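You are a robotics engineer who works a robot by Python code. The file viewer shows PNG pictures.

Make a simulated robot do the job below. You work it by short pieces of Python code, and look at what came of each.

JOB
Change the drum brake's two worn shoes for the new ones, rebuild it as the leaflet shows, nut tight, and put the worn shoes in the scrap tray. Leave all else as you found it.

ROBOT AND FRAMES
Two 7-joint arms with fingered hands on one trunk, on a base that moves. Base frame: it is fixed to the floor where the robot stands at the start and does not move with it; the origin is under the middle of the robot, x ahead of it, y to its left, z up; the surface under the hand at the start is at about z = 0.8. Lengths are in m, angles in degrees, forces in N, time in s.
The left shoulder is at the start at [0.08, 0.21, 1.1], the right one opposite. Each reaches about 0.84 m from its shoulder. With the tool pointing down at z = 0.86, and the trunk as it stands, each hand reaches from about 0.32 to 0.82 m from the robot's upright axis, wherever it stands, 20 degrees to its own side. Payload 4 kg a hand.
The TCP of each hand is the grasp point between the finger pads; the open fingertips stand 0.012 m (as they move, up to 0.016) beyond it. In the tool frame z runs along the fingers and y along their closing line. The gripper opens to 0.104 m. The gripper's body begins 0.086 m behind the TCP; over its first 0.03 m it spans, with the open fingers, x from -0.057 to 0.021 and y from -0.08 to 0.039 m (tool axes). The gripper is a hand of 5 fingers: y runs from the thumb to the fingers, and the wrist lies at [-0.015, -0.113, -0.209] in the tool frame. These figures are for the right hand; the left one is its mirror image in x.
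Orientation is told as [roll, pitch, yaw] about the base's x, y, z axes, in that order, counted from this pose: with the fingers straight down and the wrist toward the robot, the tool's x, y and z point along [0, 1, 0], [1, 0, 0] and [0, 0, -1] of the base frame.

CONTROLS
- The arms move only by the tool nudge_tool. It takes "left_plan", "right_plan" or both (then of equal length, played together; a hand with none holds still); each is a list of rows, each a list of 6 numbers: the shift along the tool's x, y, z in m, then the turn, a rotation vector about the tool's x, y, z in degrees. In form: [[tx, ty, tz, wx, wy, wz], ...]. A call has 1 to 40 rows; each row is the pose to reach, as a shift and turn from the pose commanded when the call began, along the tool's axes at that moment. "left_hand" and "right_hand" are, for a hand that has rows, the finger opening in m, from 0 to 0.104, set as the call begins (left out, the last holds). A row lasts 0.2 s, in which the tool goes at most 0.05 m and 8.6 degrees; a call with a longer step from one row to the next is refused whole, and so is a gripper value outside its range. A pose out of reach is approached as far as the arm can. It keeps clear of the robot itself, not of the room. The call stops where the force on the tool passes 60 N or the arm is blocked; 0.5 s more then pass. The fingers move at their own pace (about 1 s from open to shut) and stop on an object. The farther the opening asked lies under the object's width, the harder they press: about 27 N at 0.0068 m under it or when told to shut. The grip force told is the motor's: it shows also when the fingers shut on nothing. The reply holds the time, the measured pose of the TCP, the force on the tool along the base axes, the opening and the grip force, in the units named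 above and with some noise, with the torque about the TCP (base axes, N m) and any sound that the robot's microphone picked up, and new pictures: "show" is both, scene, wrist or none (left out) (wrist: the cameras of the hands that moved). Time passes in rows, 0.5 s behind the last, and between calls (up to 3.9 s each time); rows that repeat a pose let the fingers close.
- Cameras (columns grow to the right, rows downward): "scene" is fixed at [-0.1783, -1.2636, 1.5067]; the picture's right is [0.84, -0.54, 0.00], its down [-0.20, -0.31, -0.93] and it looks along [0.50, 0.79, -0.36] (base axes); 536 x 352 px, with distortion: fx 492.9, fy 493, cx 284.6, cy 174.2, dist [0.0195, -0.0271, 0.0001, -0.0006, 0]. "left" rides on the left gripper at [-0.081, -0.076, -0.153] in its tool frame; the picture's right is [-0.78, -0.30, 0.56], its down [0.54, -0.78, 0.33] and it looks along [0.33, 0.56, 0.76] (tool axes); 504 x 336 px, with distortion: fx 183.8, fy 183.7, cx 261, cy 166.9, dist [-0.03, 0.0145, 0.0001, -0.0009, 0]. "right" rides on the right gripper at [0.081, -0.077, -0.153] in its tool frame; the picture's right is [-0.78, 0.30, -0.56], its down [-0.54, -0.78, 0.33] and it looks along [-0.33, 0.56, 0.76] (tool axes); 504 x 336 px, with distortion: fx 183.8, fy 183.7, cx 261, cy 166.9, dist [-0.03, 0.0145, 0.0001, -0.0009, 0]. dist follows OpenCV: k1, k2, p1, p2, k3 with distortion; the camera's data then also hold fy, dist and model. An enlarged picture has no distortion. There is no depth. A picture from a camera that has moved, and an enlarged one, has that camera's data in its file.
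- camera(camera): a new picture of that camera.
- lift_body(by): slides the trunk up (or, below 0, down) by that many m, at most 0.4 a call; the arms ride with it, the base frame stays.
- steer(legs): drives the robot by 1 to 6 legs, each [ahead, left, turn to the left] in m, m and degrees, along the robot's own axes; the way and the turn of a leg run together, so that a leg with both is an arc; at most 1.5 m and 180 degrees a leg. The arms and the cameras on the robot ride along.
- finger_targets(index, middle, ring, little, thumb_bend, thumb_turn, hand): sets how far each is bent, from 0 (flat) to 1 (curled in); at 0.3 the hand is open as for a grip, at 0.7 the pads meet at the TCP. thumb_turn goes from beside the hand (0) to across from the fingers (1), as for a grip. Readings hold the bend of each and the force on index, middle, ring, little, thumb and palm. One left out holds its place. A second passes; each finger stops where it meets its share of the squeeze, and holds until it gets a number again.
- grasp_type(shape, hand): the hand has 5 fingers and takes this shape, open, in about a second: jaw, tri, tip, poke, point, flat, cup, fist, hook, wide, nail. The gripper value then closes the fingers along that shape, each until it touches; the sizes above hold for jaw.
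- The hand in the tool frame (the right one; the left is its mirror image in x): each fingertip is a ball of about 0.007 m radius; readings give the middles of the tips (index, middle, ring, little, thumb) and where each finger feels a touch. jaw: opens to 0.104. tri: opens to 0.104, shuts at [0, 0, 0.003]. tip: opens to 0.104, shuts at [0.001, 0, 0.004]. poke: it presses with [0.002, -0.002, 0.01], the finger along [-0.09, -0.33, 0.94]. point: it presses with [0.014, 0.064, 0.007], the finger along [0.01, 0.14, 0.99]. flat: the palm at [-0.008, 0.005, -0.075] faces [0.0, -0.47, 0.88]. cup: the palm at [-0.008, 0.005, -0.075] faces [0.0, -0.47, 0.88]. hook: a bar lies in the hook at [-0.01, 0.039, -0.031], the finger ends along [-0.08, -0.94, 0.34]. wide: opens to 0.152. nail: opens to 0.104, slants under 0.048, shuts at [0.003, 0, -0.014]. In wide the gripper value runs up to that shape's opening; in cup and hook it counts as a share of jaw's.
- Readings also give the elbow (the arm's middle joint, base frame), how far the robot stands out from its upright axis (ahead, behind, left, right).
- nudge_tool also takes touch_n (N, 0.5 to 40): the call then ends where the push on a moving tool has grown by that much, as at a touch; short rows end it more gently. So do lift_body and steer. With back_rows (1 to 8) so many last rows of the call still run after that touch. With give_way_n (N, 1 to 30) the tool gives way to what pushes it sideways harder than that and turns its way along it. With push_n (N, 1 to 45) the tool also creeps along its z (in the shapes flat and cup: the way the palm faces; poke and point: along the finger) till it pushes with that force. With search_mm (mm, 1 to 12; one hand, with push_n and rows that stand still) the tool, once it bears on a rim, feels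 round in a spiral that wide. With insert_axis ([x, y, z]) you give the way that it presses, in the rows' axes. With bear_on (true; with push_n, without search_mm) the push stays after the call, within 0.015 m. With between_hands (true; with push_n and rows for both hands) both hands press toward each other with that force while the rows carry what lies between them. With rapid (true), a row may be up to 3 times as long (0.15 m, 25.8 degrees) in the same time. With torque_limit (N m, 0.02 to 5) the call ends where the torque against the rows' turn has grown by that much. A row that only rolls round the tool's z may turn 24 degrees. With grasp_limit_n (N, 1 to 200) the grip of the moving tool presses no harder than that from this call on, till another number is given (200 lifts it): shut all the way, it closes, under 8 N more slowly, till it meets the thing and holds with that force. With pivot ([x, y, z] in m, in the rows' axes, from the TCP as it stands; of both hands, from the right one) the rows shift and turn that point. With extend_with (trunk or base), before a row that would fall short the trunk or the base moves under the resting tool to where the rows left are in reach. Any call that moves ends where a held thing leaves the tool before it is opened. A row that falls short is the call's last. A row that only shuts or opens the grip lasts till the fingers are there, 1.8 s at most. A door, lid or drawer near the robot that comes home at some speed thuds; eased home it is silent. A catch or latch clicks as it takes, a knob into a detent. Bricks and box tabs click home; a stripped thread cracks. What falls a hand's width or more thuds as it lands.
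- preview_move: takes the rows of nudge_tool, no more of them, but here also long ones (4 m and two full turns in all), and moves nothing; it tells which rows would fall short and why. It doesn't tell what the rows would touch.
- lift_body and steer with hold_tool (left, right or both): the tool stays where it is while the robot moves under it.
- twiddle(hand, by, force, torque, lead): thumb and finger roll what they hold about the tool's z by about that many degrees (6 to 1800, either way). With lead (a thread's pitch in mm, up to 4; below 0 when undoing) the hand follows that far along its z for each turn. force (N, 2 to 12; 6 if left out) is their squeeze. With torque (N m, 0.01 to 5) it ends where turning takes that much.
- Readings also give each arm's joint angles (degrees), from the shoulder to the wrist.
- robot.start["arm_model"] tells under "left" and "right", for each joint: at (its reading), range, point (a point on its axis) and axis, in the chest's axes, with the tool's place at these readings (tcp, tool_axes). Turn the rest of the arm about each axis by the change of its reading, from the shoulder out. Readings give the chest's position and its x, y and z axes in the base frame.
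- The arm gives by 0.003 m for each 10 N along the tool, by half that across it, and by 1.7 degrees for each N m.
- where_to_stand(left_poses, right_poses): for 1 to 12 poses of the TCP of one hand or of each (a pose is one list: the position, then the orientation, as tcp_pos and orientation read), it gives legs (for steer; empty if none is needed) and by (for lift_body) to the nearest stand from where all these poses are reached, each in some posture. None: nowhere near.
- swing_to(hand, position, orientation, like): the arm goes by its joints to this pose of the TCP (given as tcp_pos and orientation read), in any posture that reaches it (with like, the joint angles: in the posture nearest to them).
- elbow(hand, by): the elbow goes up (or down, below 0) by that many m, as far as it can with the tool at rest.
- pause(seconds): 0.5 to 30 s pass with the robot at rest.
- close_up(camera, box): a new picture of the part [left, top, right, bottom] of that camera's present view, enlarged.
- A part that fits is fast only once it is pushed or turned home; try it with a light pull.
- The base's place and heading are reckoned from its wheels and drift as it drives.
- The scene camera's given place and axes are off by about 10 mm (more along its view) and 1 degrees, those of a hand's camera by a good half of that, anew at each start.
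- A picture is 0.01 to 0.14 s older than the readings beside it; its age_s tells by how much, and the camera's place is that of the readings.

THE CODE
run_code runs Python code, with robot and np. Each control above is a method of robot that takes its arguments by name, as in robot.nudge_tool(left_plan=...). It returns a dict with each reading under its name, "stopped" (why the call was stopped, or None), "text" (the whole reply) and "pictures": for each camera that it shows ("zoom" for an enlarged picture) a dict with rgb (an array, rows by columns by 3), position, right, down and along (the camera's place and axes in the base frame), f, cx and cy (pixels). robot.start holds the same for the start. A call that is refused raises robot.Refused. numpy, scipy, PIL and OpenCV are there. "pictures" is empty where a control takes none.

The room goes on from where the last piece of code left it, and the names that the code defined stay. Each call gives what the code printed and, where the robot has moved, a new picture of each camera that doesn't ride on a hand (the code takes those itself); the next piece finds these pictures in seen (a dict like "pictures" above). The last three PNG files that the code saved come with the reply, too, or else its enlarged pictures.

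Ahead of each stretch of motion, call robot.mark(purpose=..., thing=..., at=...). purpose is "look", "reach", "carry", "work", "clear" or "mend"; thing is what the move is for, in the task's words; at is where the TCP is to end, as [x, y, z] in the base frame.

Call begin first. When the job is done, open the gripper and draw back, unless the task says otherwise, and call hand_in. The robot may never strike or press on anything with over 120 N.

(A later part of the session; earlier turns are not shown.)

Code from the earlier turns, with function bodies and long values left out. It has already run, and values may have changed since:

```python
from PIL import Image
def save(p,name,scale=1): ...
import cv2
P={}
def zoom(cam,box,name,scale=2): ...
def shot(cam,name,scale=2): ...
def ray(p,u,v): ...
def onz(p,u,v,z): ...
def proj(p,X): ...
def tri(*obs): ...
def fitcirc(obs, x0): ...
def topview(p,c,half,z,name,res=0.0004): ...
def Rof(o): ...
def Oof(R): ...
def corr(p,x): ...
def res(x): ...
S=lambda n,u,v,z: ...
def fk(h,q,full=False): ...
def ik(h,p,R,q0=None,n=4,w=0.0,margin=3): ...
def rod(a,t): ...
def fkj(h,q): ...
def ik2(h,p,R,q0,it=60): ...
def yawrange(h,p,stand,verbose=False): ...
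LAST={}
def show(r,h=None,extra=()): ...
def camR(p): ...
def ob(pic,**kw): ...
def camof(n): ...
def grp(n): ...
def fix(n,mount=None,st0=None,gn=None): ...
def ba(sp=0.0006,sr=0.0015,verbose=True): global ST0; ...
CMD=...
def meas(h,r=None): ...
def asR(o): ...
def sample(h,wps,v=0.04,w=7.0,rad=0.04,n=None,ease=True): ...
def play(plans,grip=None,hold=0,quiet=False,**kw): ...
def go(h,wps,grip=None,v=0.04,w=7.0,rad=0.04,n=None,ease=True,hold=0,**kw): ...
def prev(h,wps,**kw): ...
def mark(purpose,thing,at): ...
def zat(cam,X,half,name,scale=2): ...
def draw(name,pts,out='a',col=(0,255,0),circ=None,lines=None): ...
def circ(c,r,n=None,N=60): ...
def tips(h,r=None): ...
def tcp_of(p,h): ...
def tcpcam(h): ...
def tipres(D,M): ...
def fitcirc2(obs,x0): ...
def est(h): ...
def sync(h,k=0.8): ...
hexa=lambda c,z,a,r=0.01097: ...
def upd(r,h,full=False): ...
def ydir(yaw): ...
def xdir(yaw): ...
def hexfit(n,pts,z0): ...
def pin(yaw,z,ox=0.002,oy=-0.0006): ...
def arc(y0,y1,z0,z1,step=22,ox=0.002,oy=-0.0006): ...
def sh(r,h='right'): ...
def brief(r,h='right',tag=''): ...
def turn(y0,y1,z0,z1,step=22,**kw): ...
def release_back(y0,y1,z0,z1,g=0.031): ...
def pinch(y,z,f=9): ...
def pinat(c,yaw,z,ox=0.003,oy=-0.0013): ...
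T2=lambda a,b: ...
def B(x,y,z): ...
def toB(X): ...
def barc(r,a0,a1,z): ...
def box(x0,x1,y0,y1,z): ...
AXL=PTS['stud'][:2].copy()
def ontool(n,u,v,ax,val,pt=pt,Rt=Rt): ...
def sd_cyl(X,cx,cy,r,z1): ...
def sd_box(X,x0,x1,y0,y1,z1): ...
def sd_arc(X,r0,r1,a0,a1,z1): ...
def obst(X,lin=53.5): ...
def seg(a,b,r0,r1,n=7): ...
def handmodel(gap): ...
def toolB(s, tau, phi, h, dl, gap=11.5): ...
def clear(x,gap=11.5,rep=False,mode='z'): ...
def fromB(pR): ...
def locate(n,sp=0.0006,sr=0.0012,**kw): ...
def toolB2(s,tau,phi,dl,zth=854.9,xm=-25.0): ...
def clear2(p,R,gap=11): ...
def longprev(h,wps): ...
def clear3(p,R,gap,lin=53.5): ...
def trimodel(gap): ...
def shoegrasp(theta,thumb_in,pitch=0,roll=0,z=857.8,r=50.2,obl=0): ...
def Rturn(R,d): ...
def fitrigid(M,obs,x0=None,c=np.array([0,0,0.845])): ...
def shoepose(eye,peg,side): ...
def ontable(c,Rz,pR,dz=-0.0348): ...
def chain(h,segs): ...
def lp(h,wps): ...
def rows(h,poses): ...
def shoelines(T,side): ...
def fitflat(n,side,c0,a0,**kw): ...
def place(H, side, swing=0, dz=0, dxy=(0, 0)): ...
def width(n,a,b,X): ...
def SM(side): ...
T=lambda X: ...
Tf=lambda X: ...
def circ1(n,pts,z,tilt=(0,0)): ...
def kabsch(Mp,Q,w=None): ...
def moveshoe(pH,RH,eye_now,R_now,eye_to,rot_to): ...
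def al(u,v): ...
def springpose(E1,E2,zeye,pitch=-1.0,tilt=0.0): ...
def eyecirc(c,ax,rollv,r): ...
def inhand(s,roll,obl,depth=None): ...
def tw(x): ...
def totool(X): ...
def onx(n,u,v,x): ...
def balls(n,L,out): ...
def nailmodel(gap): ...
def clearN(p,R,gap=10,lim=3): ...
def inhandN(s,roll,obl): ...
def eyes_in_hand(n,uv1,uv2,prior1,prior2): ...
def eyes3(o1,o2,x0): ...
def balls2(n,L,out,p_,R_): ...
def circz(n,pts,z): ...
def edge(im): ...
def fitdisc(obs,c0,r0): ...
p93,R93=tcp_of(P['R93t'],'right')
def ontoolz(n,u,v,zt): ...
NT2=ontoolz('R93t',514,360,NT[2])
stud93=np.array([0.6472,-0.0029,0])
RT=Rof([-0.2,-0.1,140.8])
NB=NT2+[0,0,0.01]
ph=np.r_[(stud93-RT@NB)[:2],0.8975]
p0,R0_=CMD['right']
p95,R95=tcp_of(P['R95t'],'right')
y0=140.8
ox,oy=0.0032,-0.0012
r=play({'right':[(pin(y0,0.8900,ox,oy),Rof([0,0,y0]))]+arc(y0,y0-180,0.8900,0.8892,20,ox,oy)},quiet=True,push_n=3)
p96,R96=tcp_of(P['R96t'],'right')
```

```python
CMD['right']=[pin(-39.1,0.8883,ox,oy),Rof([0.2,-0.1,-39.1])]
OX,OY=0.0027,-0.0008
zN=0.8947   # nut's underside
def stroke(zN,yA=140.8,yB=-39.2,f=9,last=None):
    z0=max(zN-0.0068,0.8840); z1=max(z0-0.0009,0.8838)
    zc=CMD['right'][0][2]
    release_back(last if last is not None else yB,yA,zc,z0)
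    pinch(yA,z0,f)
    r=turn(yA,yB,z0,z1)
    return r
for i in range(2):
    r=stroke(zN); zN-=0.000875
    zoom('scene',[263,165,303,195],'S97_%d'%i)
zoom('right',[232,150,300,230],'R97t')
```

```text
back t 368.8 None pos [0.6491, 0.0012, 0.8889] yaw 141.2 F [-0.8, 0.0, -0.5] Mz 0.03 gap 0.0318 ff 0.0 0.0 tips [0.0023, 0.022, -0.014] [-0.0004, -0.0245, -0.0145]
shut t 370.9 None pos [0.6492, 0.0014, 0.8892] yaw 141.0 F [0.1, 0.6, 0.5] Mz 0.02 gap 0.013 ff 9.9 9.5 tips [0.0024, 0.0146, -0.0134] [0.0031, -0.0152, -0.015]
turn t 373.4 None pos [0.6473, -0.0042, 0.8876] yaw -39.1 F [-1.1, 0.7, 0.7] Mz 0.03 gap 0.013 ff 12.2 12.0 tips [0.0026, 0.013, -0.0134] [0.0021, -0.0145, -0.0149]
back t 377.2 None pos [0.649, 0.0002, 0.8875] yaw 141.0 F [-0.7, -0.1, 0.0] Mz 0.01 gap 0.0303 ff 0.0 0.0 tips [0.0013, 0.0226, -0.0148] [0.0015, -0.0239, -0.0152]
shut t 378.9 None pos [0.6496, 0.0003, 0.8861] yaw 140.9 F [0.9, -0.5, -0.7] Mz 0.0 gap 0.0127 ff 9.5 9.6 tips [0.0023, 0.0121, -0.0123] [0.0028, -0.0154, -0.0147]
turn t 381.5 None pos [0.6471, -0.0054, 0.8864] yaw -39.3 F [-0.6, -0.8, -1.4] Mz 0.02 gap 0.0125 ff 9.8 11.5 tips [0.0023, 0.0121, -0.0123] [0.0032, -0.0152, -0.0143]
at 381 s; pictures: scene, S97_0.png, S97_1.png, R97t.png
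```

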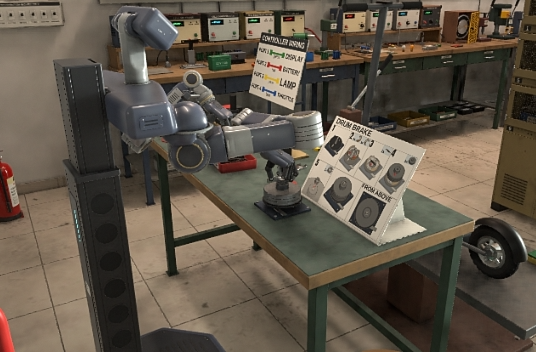

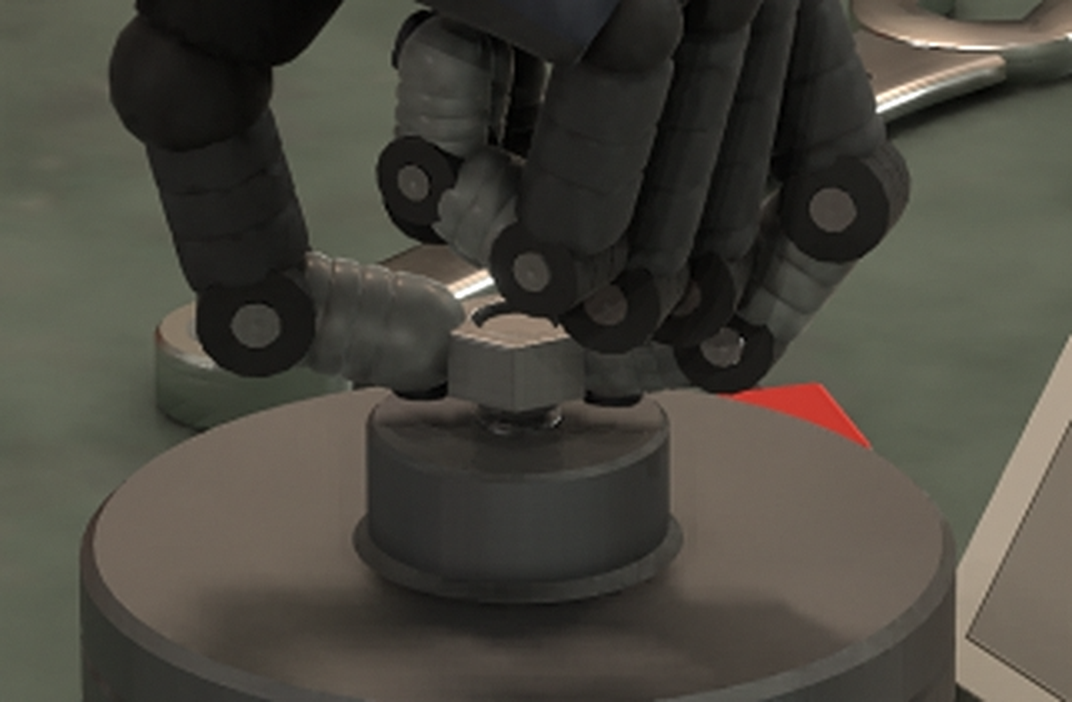

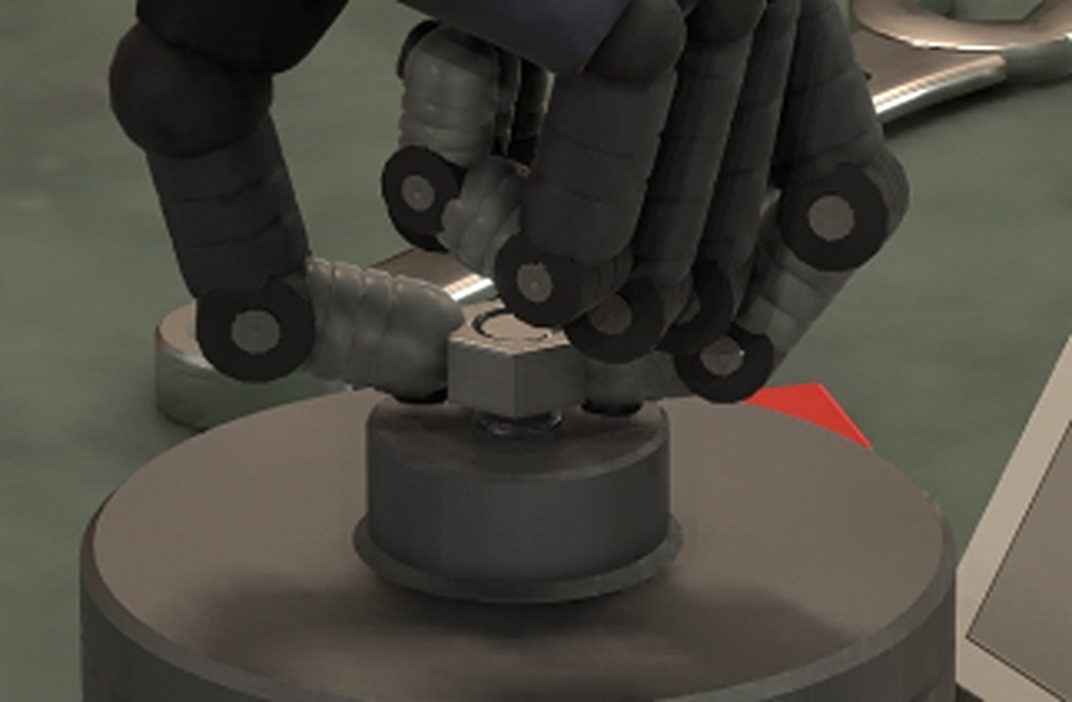

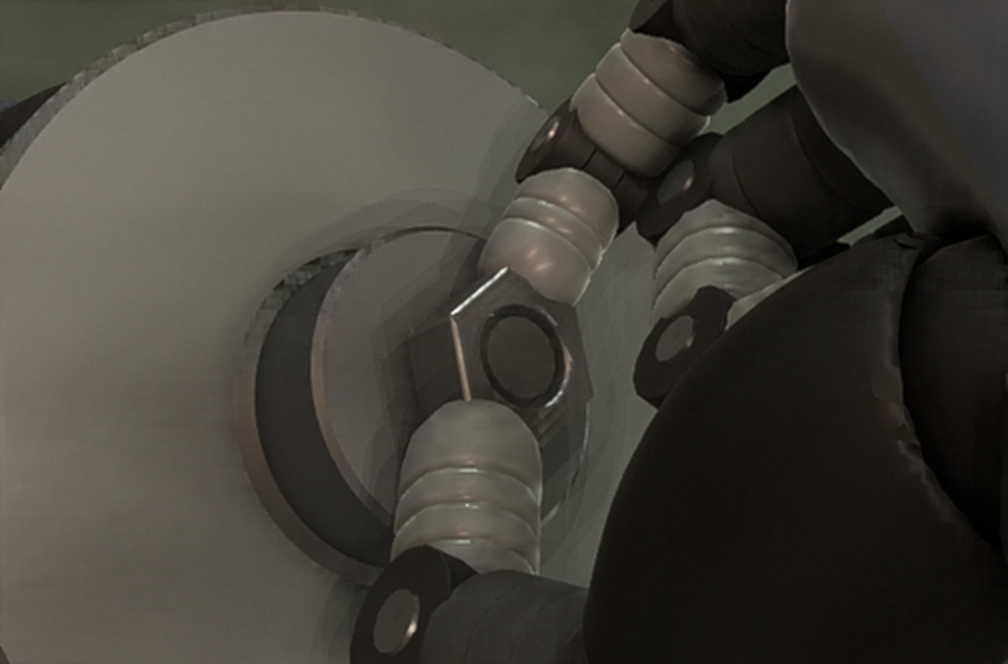

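```python
for i in range(3):
    r=stroke(zN); zN-=0.000875
    zoom('scene',[263,165,303,195],'S98_%d'%i)
zoom('right',[232,150,300,230],'R98t')
```

```text
back t 385.2 None pos [0.6488, 0.0011, 0.886] yaw 140.9 F [0.2, -0.1, 0.6] Mz 0.01 gap 0.0307 ff 0.1 0.0 tips [0.0018, 0.0236, -0.0129] [0.0016, -0.0245, -0.0154]
shut t 387.1 None pos [0.6492, 0.0012, 0.8855] yaw 140.8 F [0.8, 0.7, -0.3] Mz 0.01 gap 0.0127 ff 10.9 10.4 tips [0.0035, 0.0133, -0.0134] [0.0028, -0.0155, -0.0148]
turn t 389.7 None pos [0.647, -0.0052, 0.8842] yaw -39.2 F [-3.5, 0.9, -0.3] Mz 0.05 gap 0.0131 ff 10.5 12.1 tips [0.0035, 0.0133, -0.0134] [0.0028, -0.0155, -0.0148]
back t 393.6 None pos [0.6479, -0.001, 0.8856] yaw 141.1 F [0.0, -0.4, -0.5] Mz 0.03 gap 0.0319 ff 0.0 0.0 tips [0.0021, 0.0223, -0.0139] [0.0018, -0.0236, -0.0156]
shut t 395.5 None pos [0.6481, -0.0009, 0.8855] yaw 141.0 F [0.1, 0.0, -0.5] Mz 0.02 gap 0.0129 ff 9.6 9.0 tips [0.0031, 0.0127, -0.0133] [0.0024, -0.0155, -0.0156]
turn t 398.1 None pos [0.647, -0.0049, 0.8842] yaw -39.1 F [0.9, 2.0, 0.7] Mz -0.01 gap 0.0124 ff 10.4 10.3 tips [0.0031, 0.0127, -0.0133] [0.003, -0.0147, -0.0153]
back t 401.9 None pos [0.6488, 0.0008, 0.8849] yaw 140.9 F [-0.5, 0.2, 0.4] Mz -0.02 gap 0.0316 ff 0.0 0.1 tips [0.0027, 0.0233, -0.014] [0.0017, -0.024, -0.0147]
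shut t 403.6 None pos [0.6486, 0.0008, 0.8845] yaw 140.8 F [1.3, 0.1, 0.7] Mz -0.02 gap 0.0123 ff 9.1 9.5 tips [0.003, 0.0129, -0.0128] [0.0023, -0.0161, -0.0154]
turn t 406.1 None pos [0.6474, -0.0042, 0.8833] yaw -39.0 F [-1.0, -1.6, 0.7] Mz 0.02 gap 0.0123 ff 10.2 9.9 tips [0.003, 0.0129, -0.0128] [0.0027, -0.0155, -0.0146]
at 406 s; pictures: scene, S98_1.png, S98_2.png, R98t.png
```

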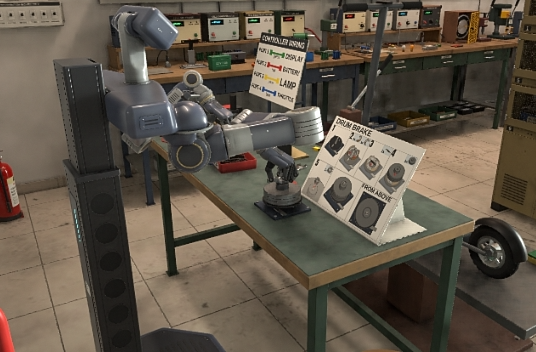

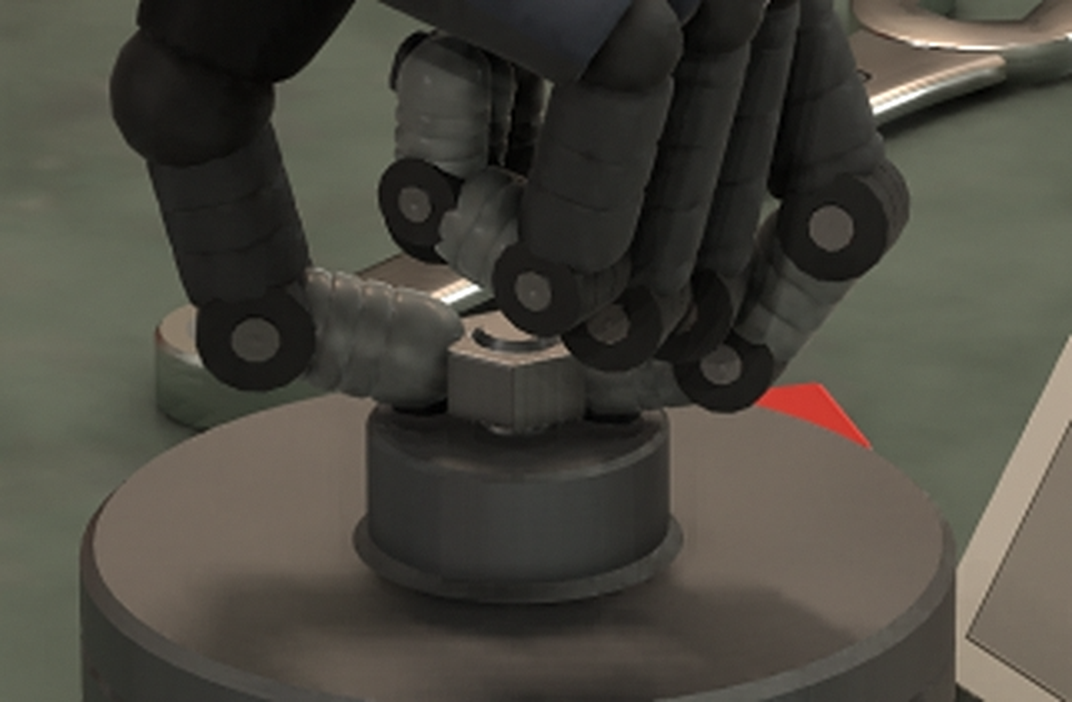

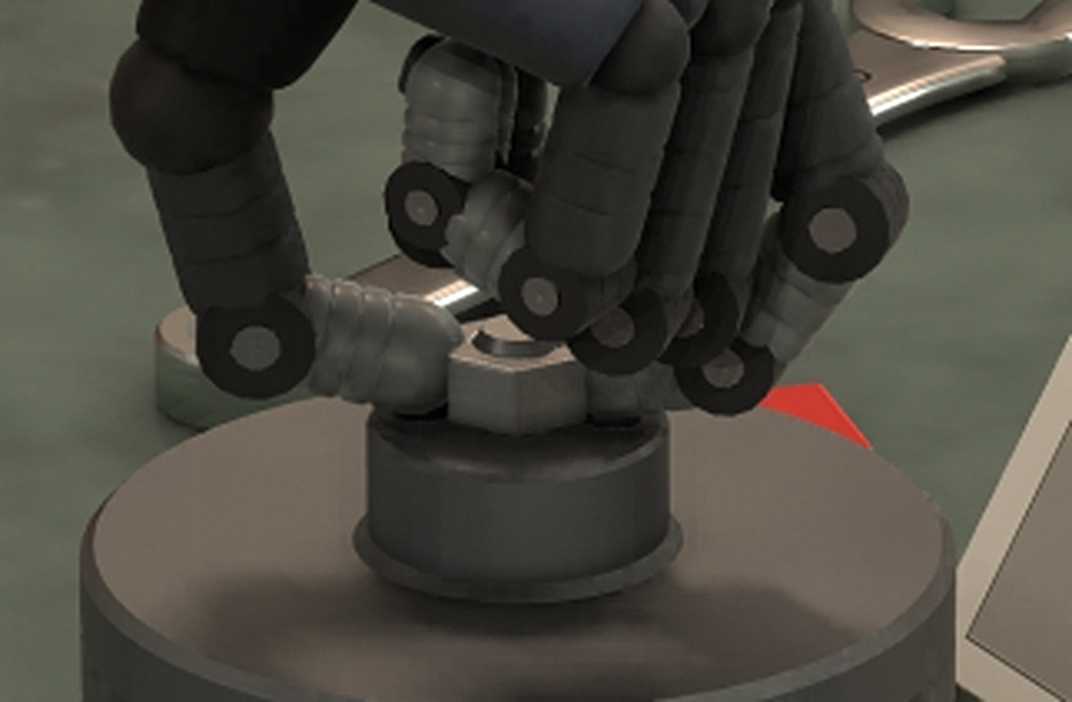

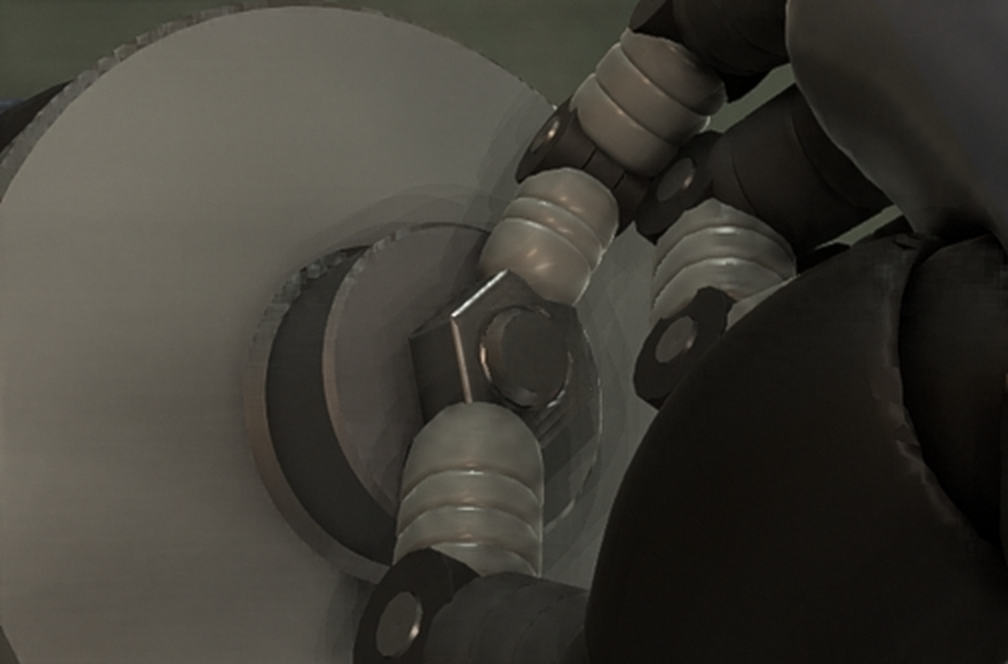

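```python
for n in('S0n','S2','S8n','S8m','S9n','S98_2'):
    p=P[n]; print(n,p['rgb'].shape,round(p['f'],1),round(p['cx'],1),round(p['cy'],1),proj(fix(n),np.r_[AXL,0.889]).round(1))
def warp(n,ref='S98_2'):
    p=P[n]; q=P[ref]; K=lambda p:np.array([[p['f'],0,p['cx']],[0,p['f'],p['cy']],[0,0,1.]])
    Rp=np.array([p['right'],p['down'],p['along']]); Rq=np.array([q['right'],q['down'],q['along']])
    S=np.array([[2,0,0.5],[0,2,0.5],[0,0,1.]])
    H=S@K(q)@Rq@Rp.T@np.linalg.inv(K(p))
    return cv2.warpPerspective(np.asarray(p['rgb']).astype(np.uint8),H,(1072,704),flags=cv2.INTER_LANCZOS4)
ims=[warp(n)[280:500,400:640] for n in('S0n','S8n','S98_2')]
Image.fromarray(np.hstack(ims)).resize((1440,440),Image.LANCZOS).save('a.png')
```

```text
S0n (351, 536, 3) 5778.3 146.1 107.3 [[234.9 416.2]]
S2 (351, 536, 3) 2926.5 282.7 162.5 [[536.6 427.3]]
S8n (351, 536, 3) 5778.3 286.8 107.3 [[516.3 416.2]]
S8m (351, 536, 3) 5778.3 146.1 107.3 [[234.9 416.2]]
S9n (351, 536, 3) 5778.3 286.8 107.3 [[516.3 416.2]]
S98_2 (351, 536, 3) 5778.3 286.8 107.3 [[516.3 416.2]]
at 406 s; pictures: a.png
```

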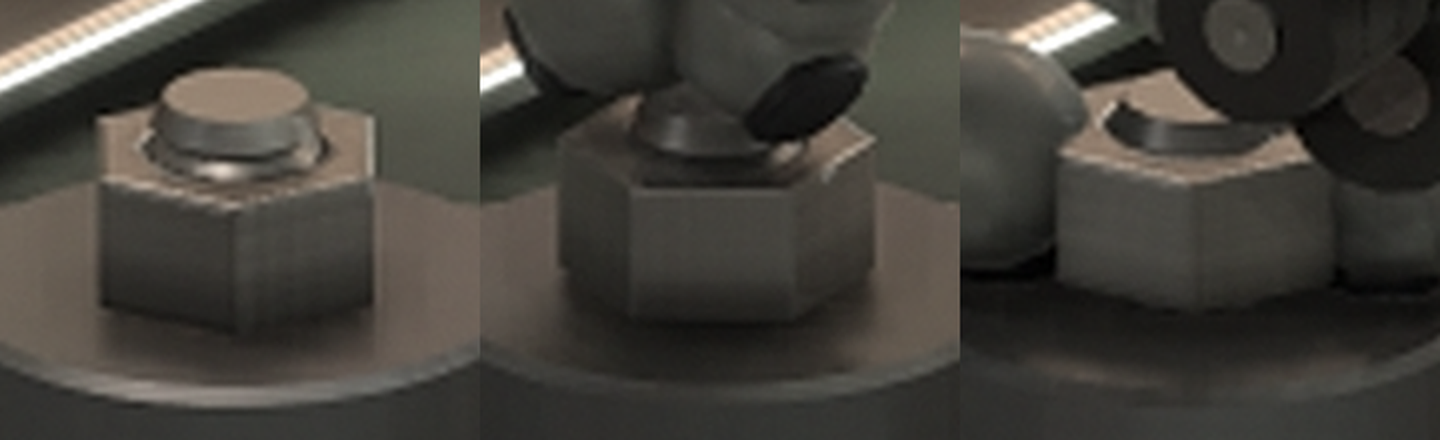

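```python
release_back(-39.2,140.8,CMD['right'][0][2],0.8838)
pinch(140.8,0.8838,9)
r=turn(140.8,-39.2,0.8838,0.8836,torque_limit=0.12)
zoom('scene',[263,165,303,195],'S99')
zoom('right',[232,150,300,230],'R99t')
ims=[warp(n)[280:500,400:640] for n in('S0n','S98_2','S99')]
Image.fromarray(np.hstack(ims)).resize((1440,440),Image.LANCZOS).save('a.png')
```

```text
back t 409.9 None pos [0.6482, 0.0007, 0.8841] yaw 141.3 F [0.3, -0.4, -0.6] Mz 0.0 gap 0.0299 ff 0.0 0.0 tips [0.0024, 0.0231, -0.0133] [0.0025, -0.0225, -0.0154]
shut t 411.6 None pos [0.6502, -0.0, 0.8837] yaw 141.1 F [0.2, 0.0, 0.6] Mz -0.01 gap 0.0131 ff 10.3 8.3 tips [0.0026, 0.0133, -0.0126] [0.0027, -0.0157, -0.0156]
turn t 414.2 None pos [0.6465, -0.0037, 0.8842] yaw -38.8 F [0.1, 3.1, 0.3] Mz 0.1 gap 0.0125 ff 41.0 10.3 tips [0.0026, 0.0133, -0.0126] [0.0024, -0.0157, -0.0145]
at 414 s; pictures: scene, S99.png, R99t.png, a.png
```

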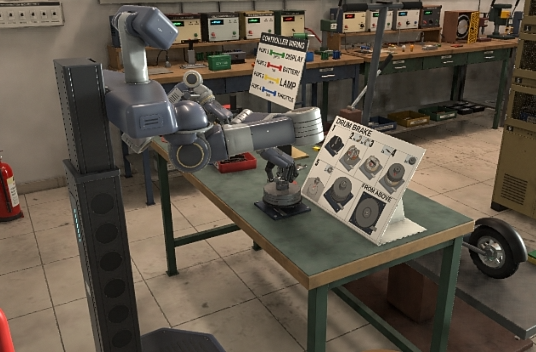

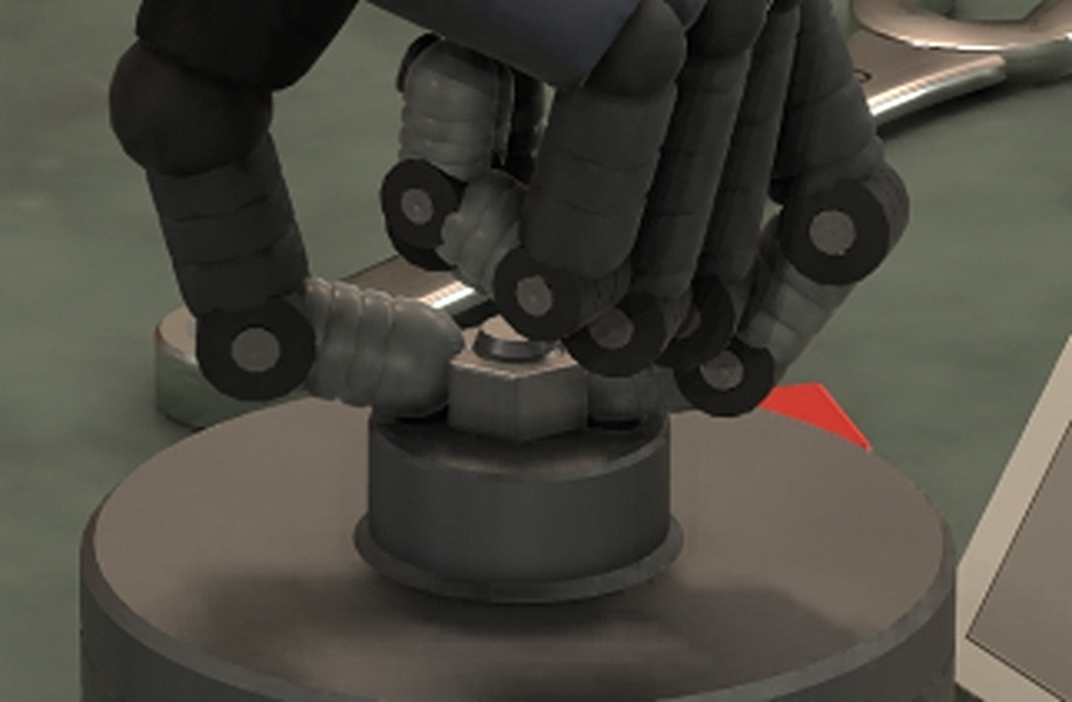

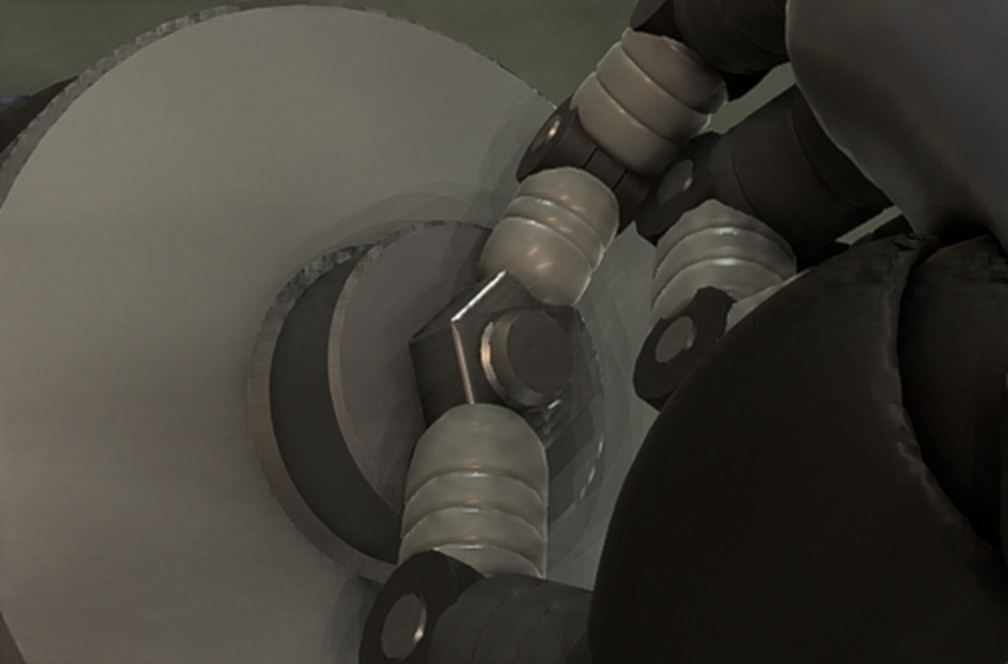

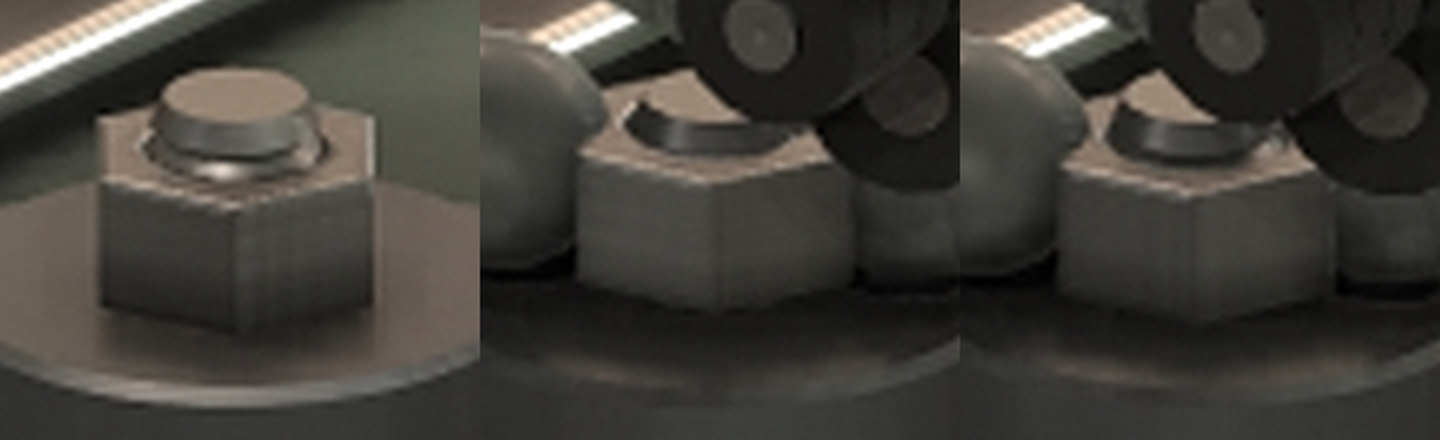

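```python
print({k:v for k,v in r.items() if k.startswith('right')})
zoom('right',[255,176,279,196],'R99z')
zat('left',B(0,0,0.893),16,'L99')
```

```text
{'right_tcp_pos': [0.6465, -0.0037, 0.8842], 'right_orientation': [0.0, -0.2, -38.8], 'right_force': [0.1, 3.1, 0.3], 'right_moment': [0.11, -0.04, 0.1], 'right_finger_gap': 0.0125, 'right_grasp_force': 8.8, 'right_shape': 'nail', 'right_bend': [0.73, 1.0, 1.0, 1.0, 0.5, 1.0], 'right_finger forces': [41.0, 0.0, 0.0, 0.0, 10.3, 0.0], 'right_fingertips': [[0.0026, 0.0133, -0.0126], [-0.0082, -0.0017, -0.0597], [-0.0253, -0.0061, -0.0653], [-0.037, -0.005, -0.0706], [0.0024, -0.0157, -0.0145]], 'right_touch': [[0.0021, 0.0102, -0.0084], None, None, None, [0.0028, -0.0097, -0.0137]], 'right_joint angles': [19.9, 97.9, -98.6, 109.8, 65.1, -102.3, 127.2], 'right_elbow': [0.5615, -0.2387, 1.1504], "right joints allow a turn about the tool's z of": [60.0, -60.0]}
at 414 s; pictures: R99z.png, L99.png
```

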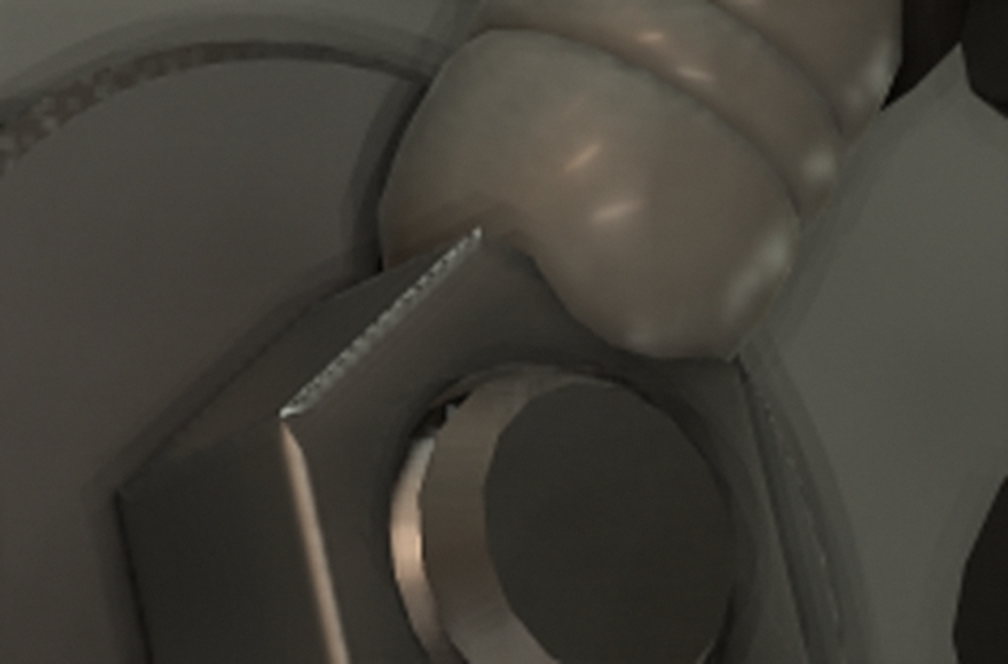

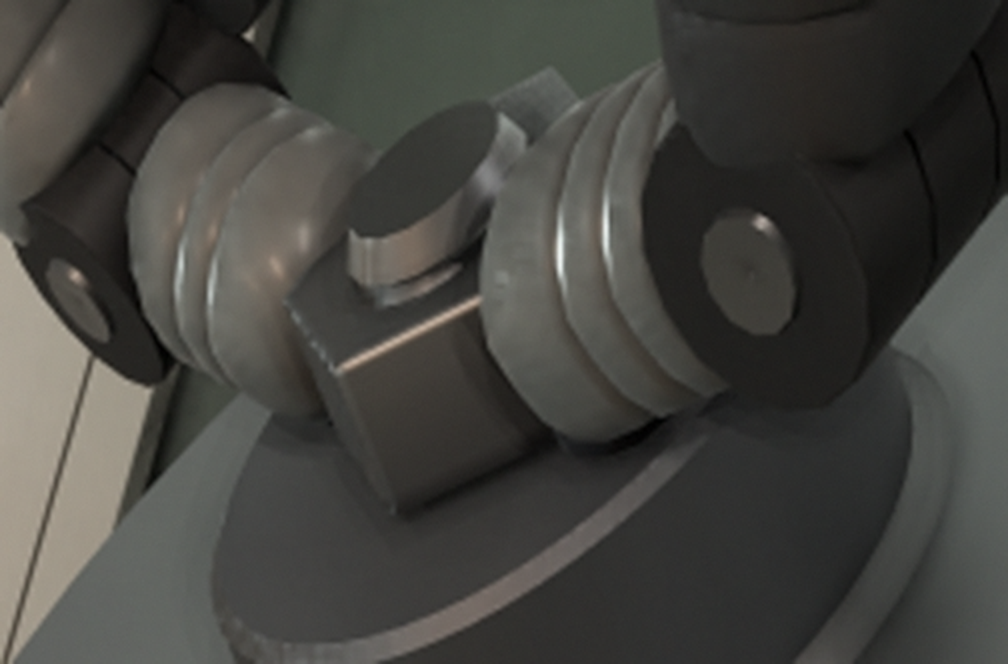

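```python
zc=CMD['right'][0][2]
mark('reach','nut (new grip for tightening)',pin(140.8,0.9015,0.0005,-0.0003))
r=play({'right':[(pin(-39.2,zc,OX,OY),Rof([0,0,-39.2]))]},{'right':0.031},quiet=True); brief(r,tag='open')
print(r['right_finger forces'],r.get('right_touch'))
```

```text
open t 415.7 None pos [0.6478, -0.0057, 0.8832] yaw -39.3 F [-0.2, -0.3, 0.2] Mz 0.02 gap 0.035 ff 0.1 0.0 tips [0.0025, 0.0237, -0.0132] [0.0023, -0.0243, -0.0155]
[0.1, 0.0, 0.0, 0.0, 0.0, 0.1] None
at 416 s; pictures: scene
```

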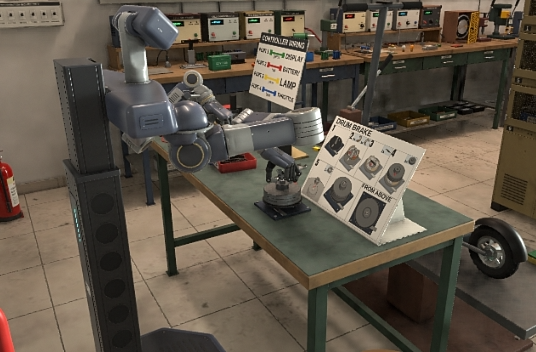

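```python
r=play({'right':arc(-39.2,140.8,zc,0.908,23,0.0015,-0.0005)},quiet=True); brief(r,tag='back')
r=robot.grasp_type(shape='tip',hand='right'); LAST.update({k:v for k,v in r.items() if k not in('pictures','text')})
OX,OY=0.0005,-0.0003
r=play({'right':[(pin(140.8,z,OX,OY),Rof([0,0,140.8])) for z in(0.9075,0.9065,0.905,0.9035,0.9025,0.902)]},{'right':0.031},quiet=True); brief(r,tag='down'); sh(r)
zoom('right',[225,150,305,245],'R100t')
zoom('scene',[263,165,303,195],'S100')
zat('left',B(0,0,0.893),16,'L100')
```

```text
Traceback (most recent call last):
  File "code193", line 1, in <module>
    r=play({'right':arc(-39.2,140.8,zc,0.908,23,0.0015,-0.0005)},quiet=True); brief(r,tag='back')
  File "code21", line 50, in play
    r=robot.nudge_tool(**a,**kw)
Refused: row 2 steps farther than a row can; nothing moved
at 416 s; pictures: scene
```

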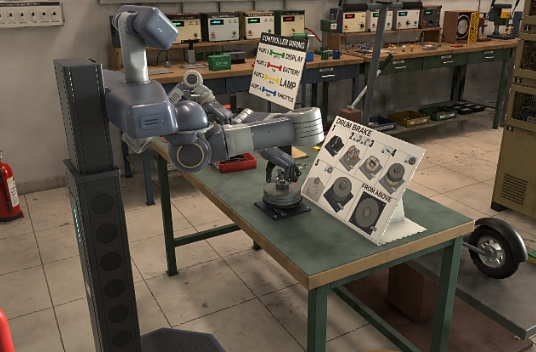

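```python
r=play({'right':arc(-39.2,140.8,zc,0.908,20,0.0015,-0.0005)},quiet=True,rapid=True); brief(r,tag='back')
r=robot.grasp_type(shape='tip',hand='right'); LAST.update({k:v for k,v in r.items() if k not in('pictures','text')})
OX,OY=0.0005,-0.0003
r=play({'right':[(pin(140.8,z,OX,OY),Rof([0,0,140.8])) for z in(0.9075,0.9065,0.905,0.9035,0.9025,0.902)]},{'right':0.031},quiet=True); brief(r,tag='down'); sh(r)
zoom('right',[225,150,305,245],'R100t')
zoom('scene',[263,165,303,195],'S100')
zat('left',B(0,0,0.893),16,'L100')
```

```text
back t 418.4 None pos [0.6485, -0.0006, 0.9082] yaw 141.0 F [1.3, 0.0, 0.1] Mz 0.0 gap 0.0312 ff 0.0 0.0 tips [0.0028, 0.0226, -0.0143] [0.0015, -0.0224, -0.0147]
down t 421.3 None pos [0.6481, -0.0026, 0.901] yaw 140.8 F [0.3, 0.0, -0.1] Mz 0.02 gap 0.0317 ff 0.0 0.1 tips [0.0009, 0.0184, 0.0031] [0.0006, -0.023, 0.0007]
    tips [0.0009, 0.0184, 0.0031] [0.0006, -0.023, 0.0007] touch None meanF None
at 421 s; pictures: scene, R100t.png, S100.png, L100.png
```

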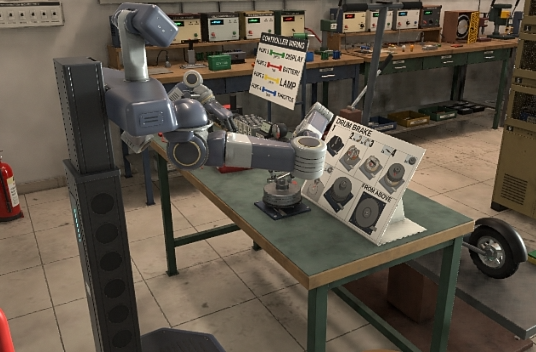

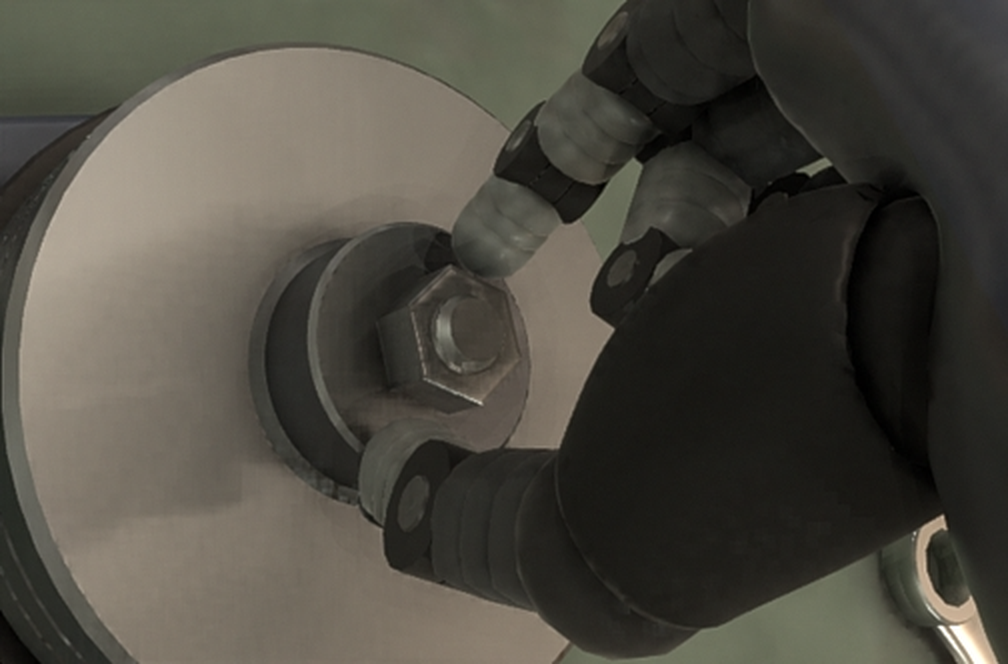

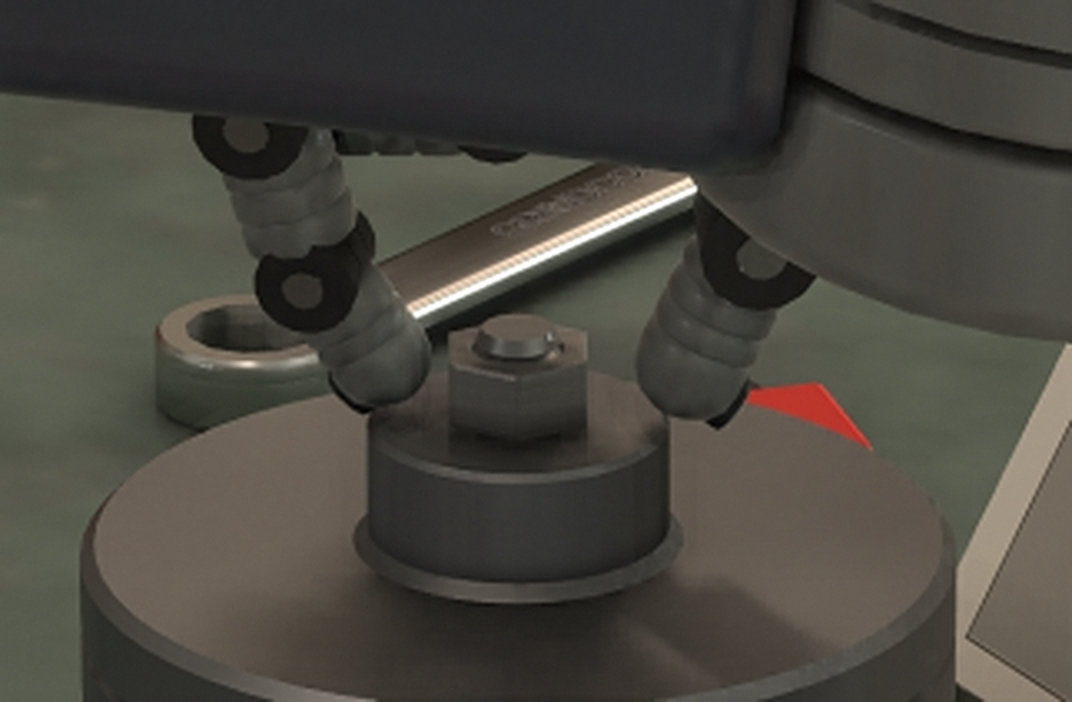

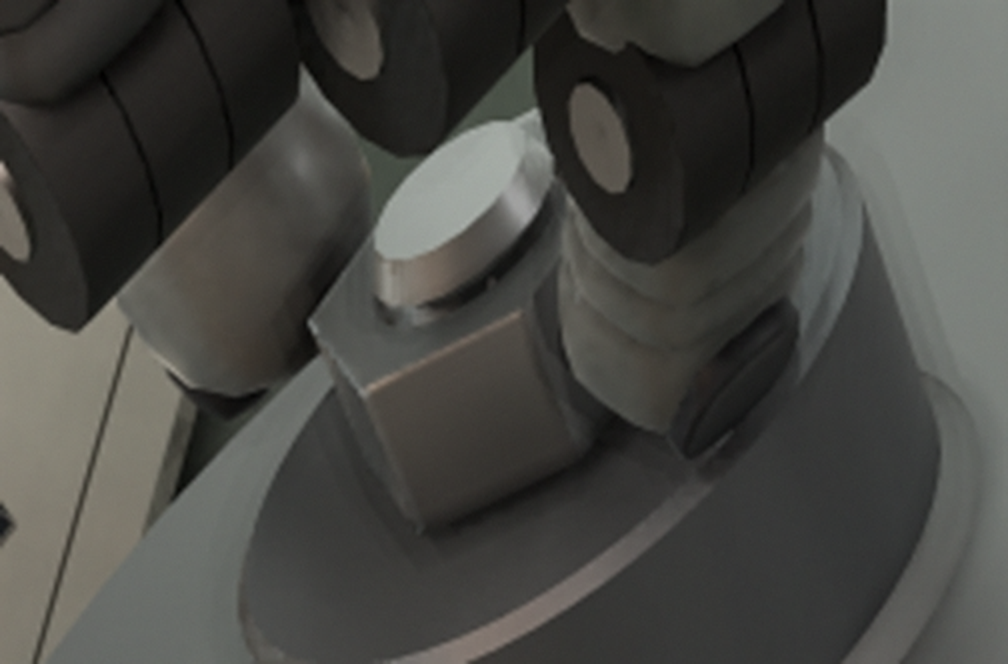

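```python
p100,R100=tcp_of(P['R100t'],'right'); print(p100,Oof(R100))
cN,aN=hexfit('R100t',[(453,263),(507,294),(521,358),(483,404),(424,374),(411,310)],0.8999)
print('nut in tool',R100.T@(cN-p100)*1000,'stud top',R100.T@(onz(fix('R100t'),476,329,0.9022)-p100)*1000)
print('flat normals',aN+30, (aN+30-Oof(R100)[2]+30)%60-30)
```

```text
[ 0.6472 -0.0033  0.9013] [  0.1055  -0.0516 140.7931]
R100t centre [ 0.6473 -0.0036  0.8999] r 0.01061 corner angle -2.9
nut in tool [ 0.2554 -0.272   1.4211] stud top [ 0.2646 -0.1044 -0.8787]
flat normals 27.11262587614636 6.31951894841896
at 421 s; pictures: none, as the robot has not moved
```

```python
CMD['right']=[pin(140.8,0.9017,0.0003,-0.0003),Rof([0,0,140.8])]
mark('work','nut (tighten)',pin(-39,0.9012,OX,OY))
pinch(140.8,0.9015,200)
r=turn(140.8,-39.2,0.9015,0.9012,step=14,torque_limit=0.12); sh(r)
zoom('right',[225,150,305,245],'R101t')
zoom('scene',[263,165,303,195],'S101')
ims=[warp(n)[280:500,400:640] for n in('S0n','S100','S101')]
Image.fromarray(np.hstack(ims)).resize((1440,440),Image.LANCZOS).save('a.png')
print(r['text'][:600])
```

```text
shut t 422.8 None pos [0.6482, -0.0025, 0.9008] yaw 140.9 F [-1.6, 1.1, 0.0] Mz 0.05 gap 0.0149 ff 24.4 23.3 tips [-0.0007, 0.0184, 0.0055] [-0.0002, -0.0173, 0.0034]
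turn t 424.7 stopped in row 8 (right hand): the held thing left the tool; the commanded pose is now the measured one pos [0.6545, 0.0033, 0.9064] yaw 67.0 F [4.3, 5.8, 5.3] Mz -0.07 gap 0.0084 ff 0.0 0.0 tips [0.0026, 0.0022, 0.0] [-0.0051, 0.0057, -0.005]
    tips [0.0026, 0.0022, 0.0] [-0.0051, 0.0057, -0.005] touch None meanF None
time_s: 424.7
left_tcp_pos: [0.6193, 0.3721, 0.9483]
left_orientation: [-0.1, -0.5, -54.9]
left_force: [0.6, 0.3, 0.3]
left_moment: [0.01, 0.03, -0.01]
left_finger_gap: 0.0638
left_grasp_force: 0.0
left_shape: tri
left_bend: [0.46, 0.46, 0.95, 0.96, 0.46, 1.0]
left_finger forces: [0.0, 0.0, 0.0, 0.0, 0.0, 0.0]
left_fingertips: [[-0.0094, 0.038, 0.0045], [0.009, 0.038, 0.0047], [0.0255, -0.0066, -0.0553], [0.0365, -0.0092, -0.0617], [-0.0006, -0.0402, 0.0035]]
left_joint angles: [71.6, 59.9, -51.1, 106.2, 87.8, -100.3, -30.1]
left_elbow: [0.3572, 0.5446, 0.952]
right_tcp_pos: [0.6545, 0.0033, 0
at 425 s; pictures: scene, R101t.png, S101.png, a.png
```

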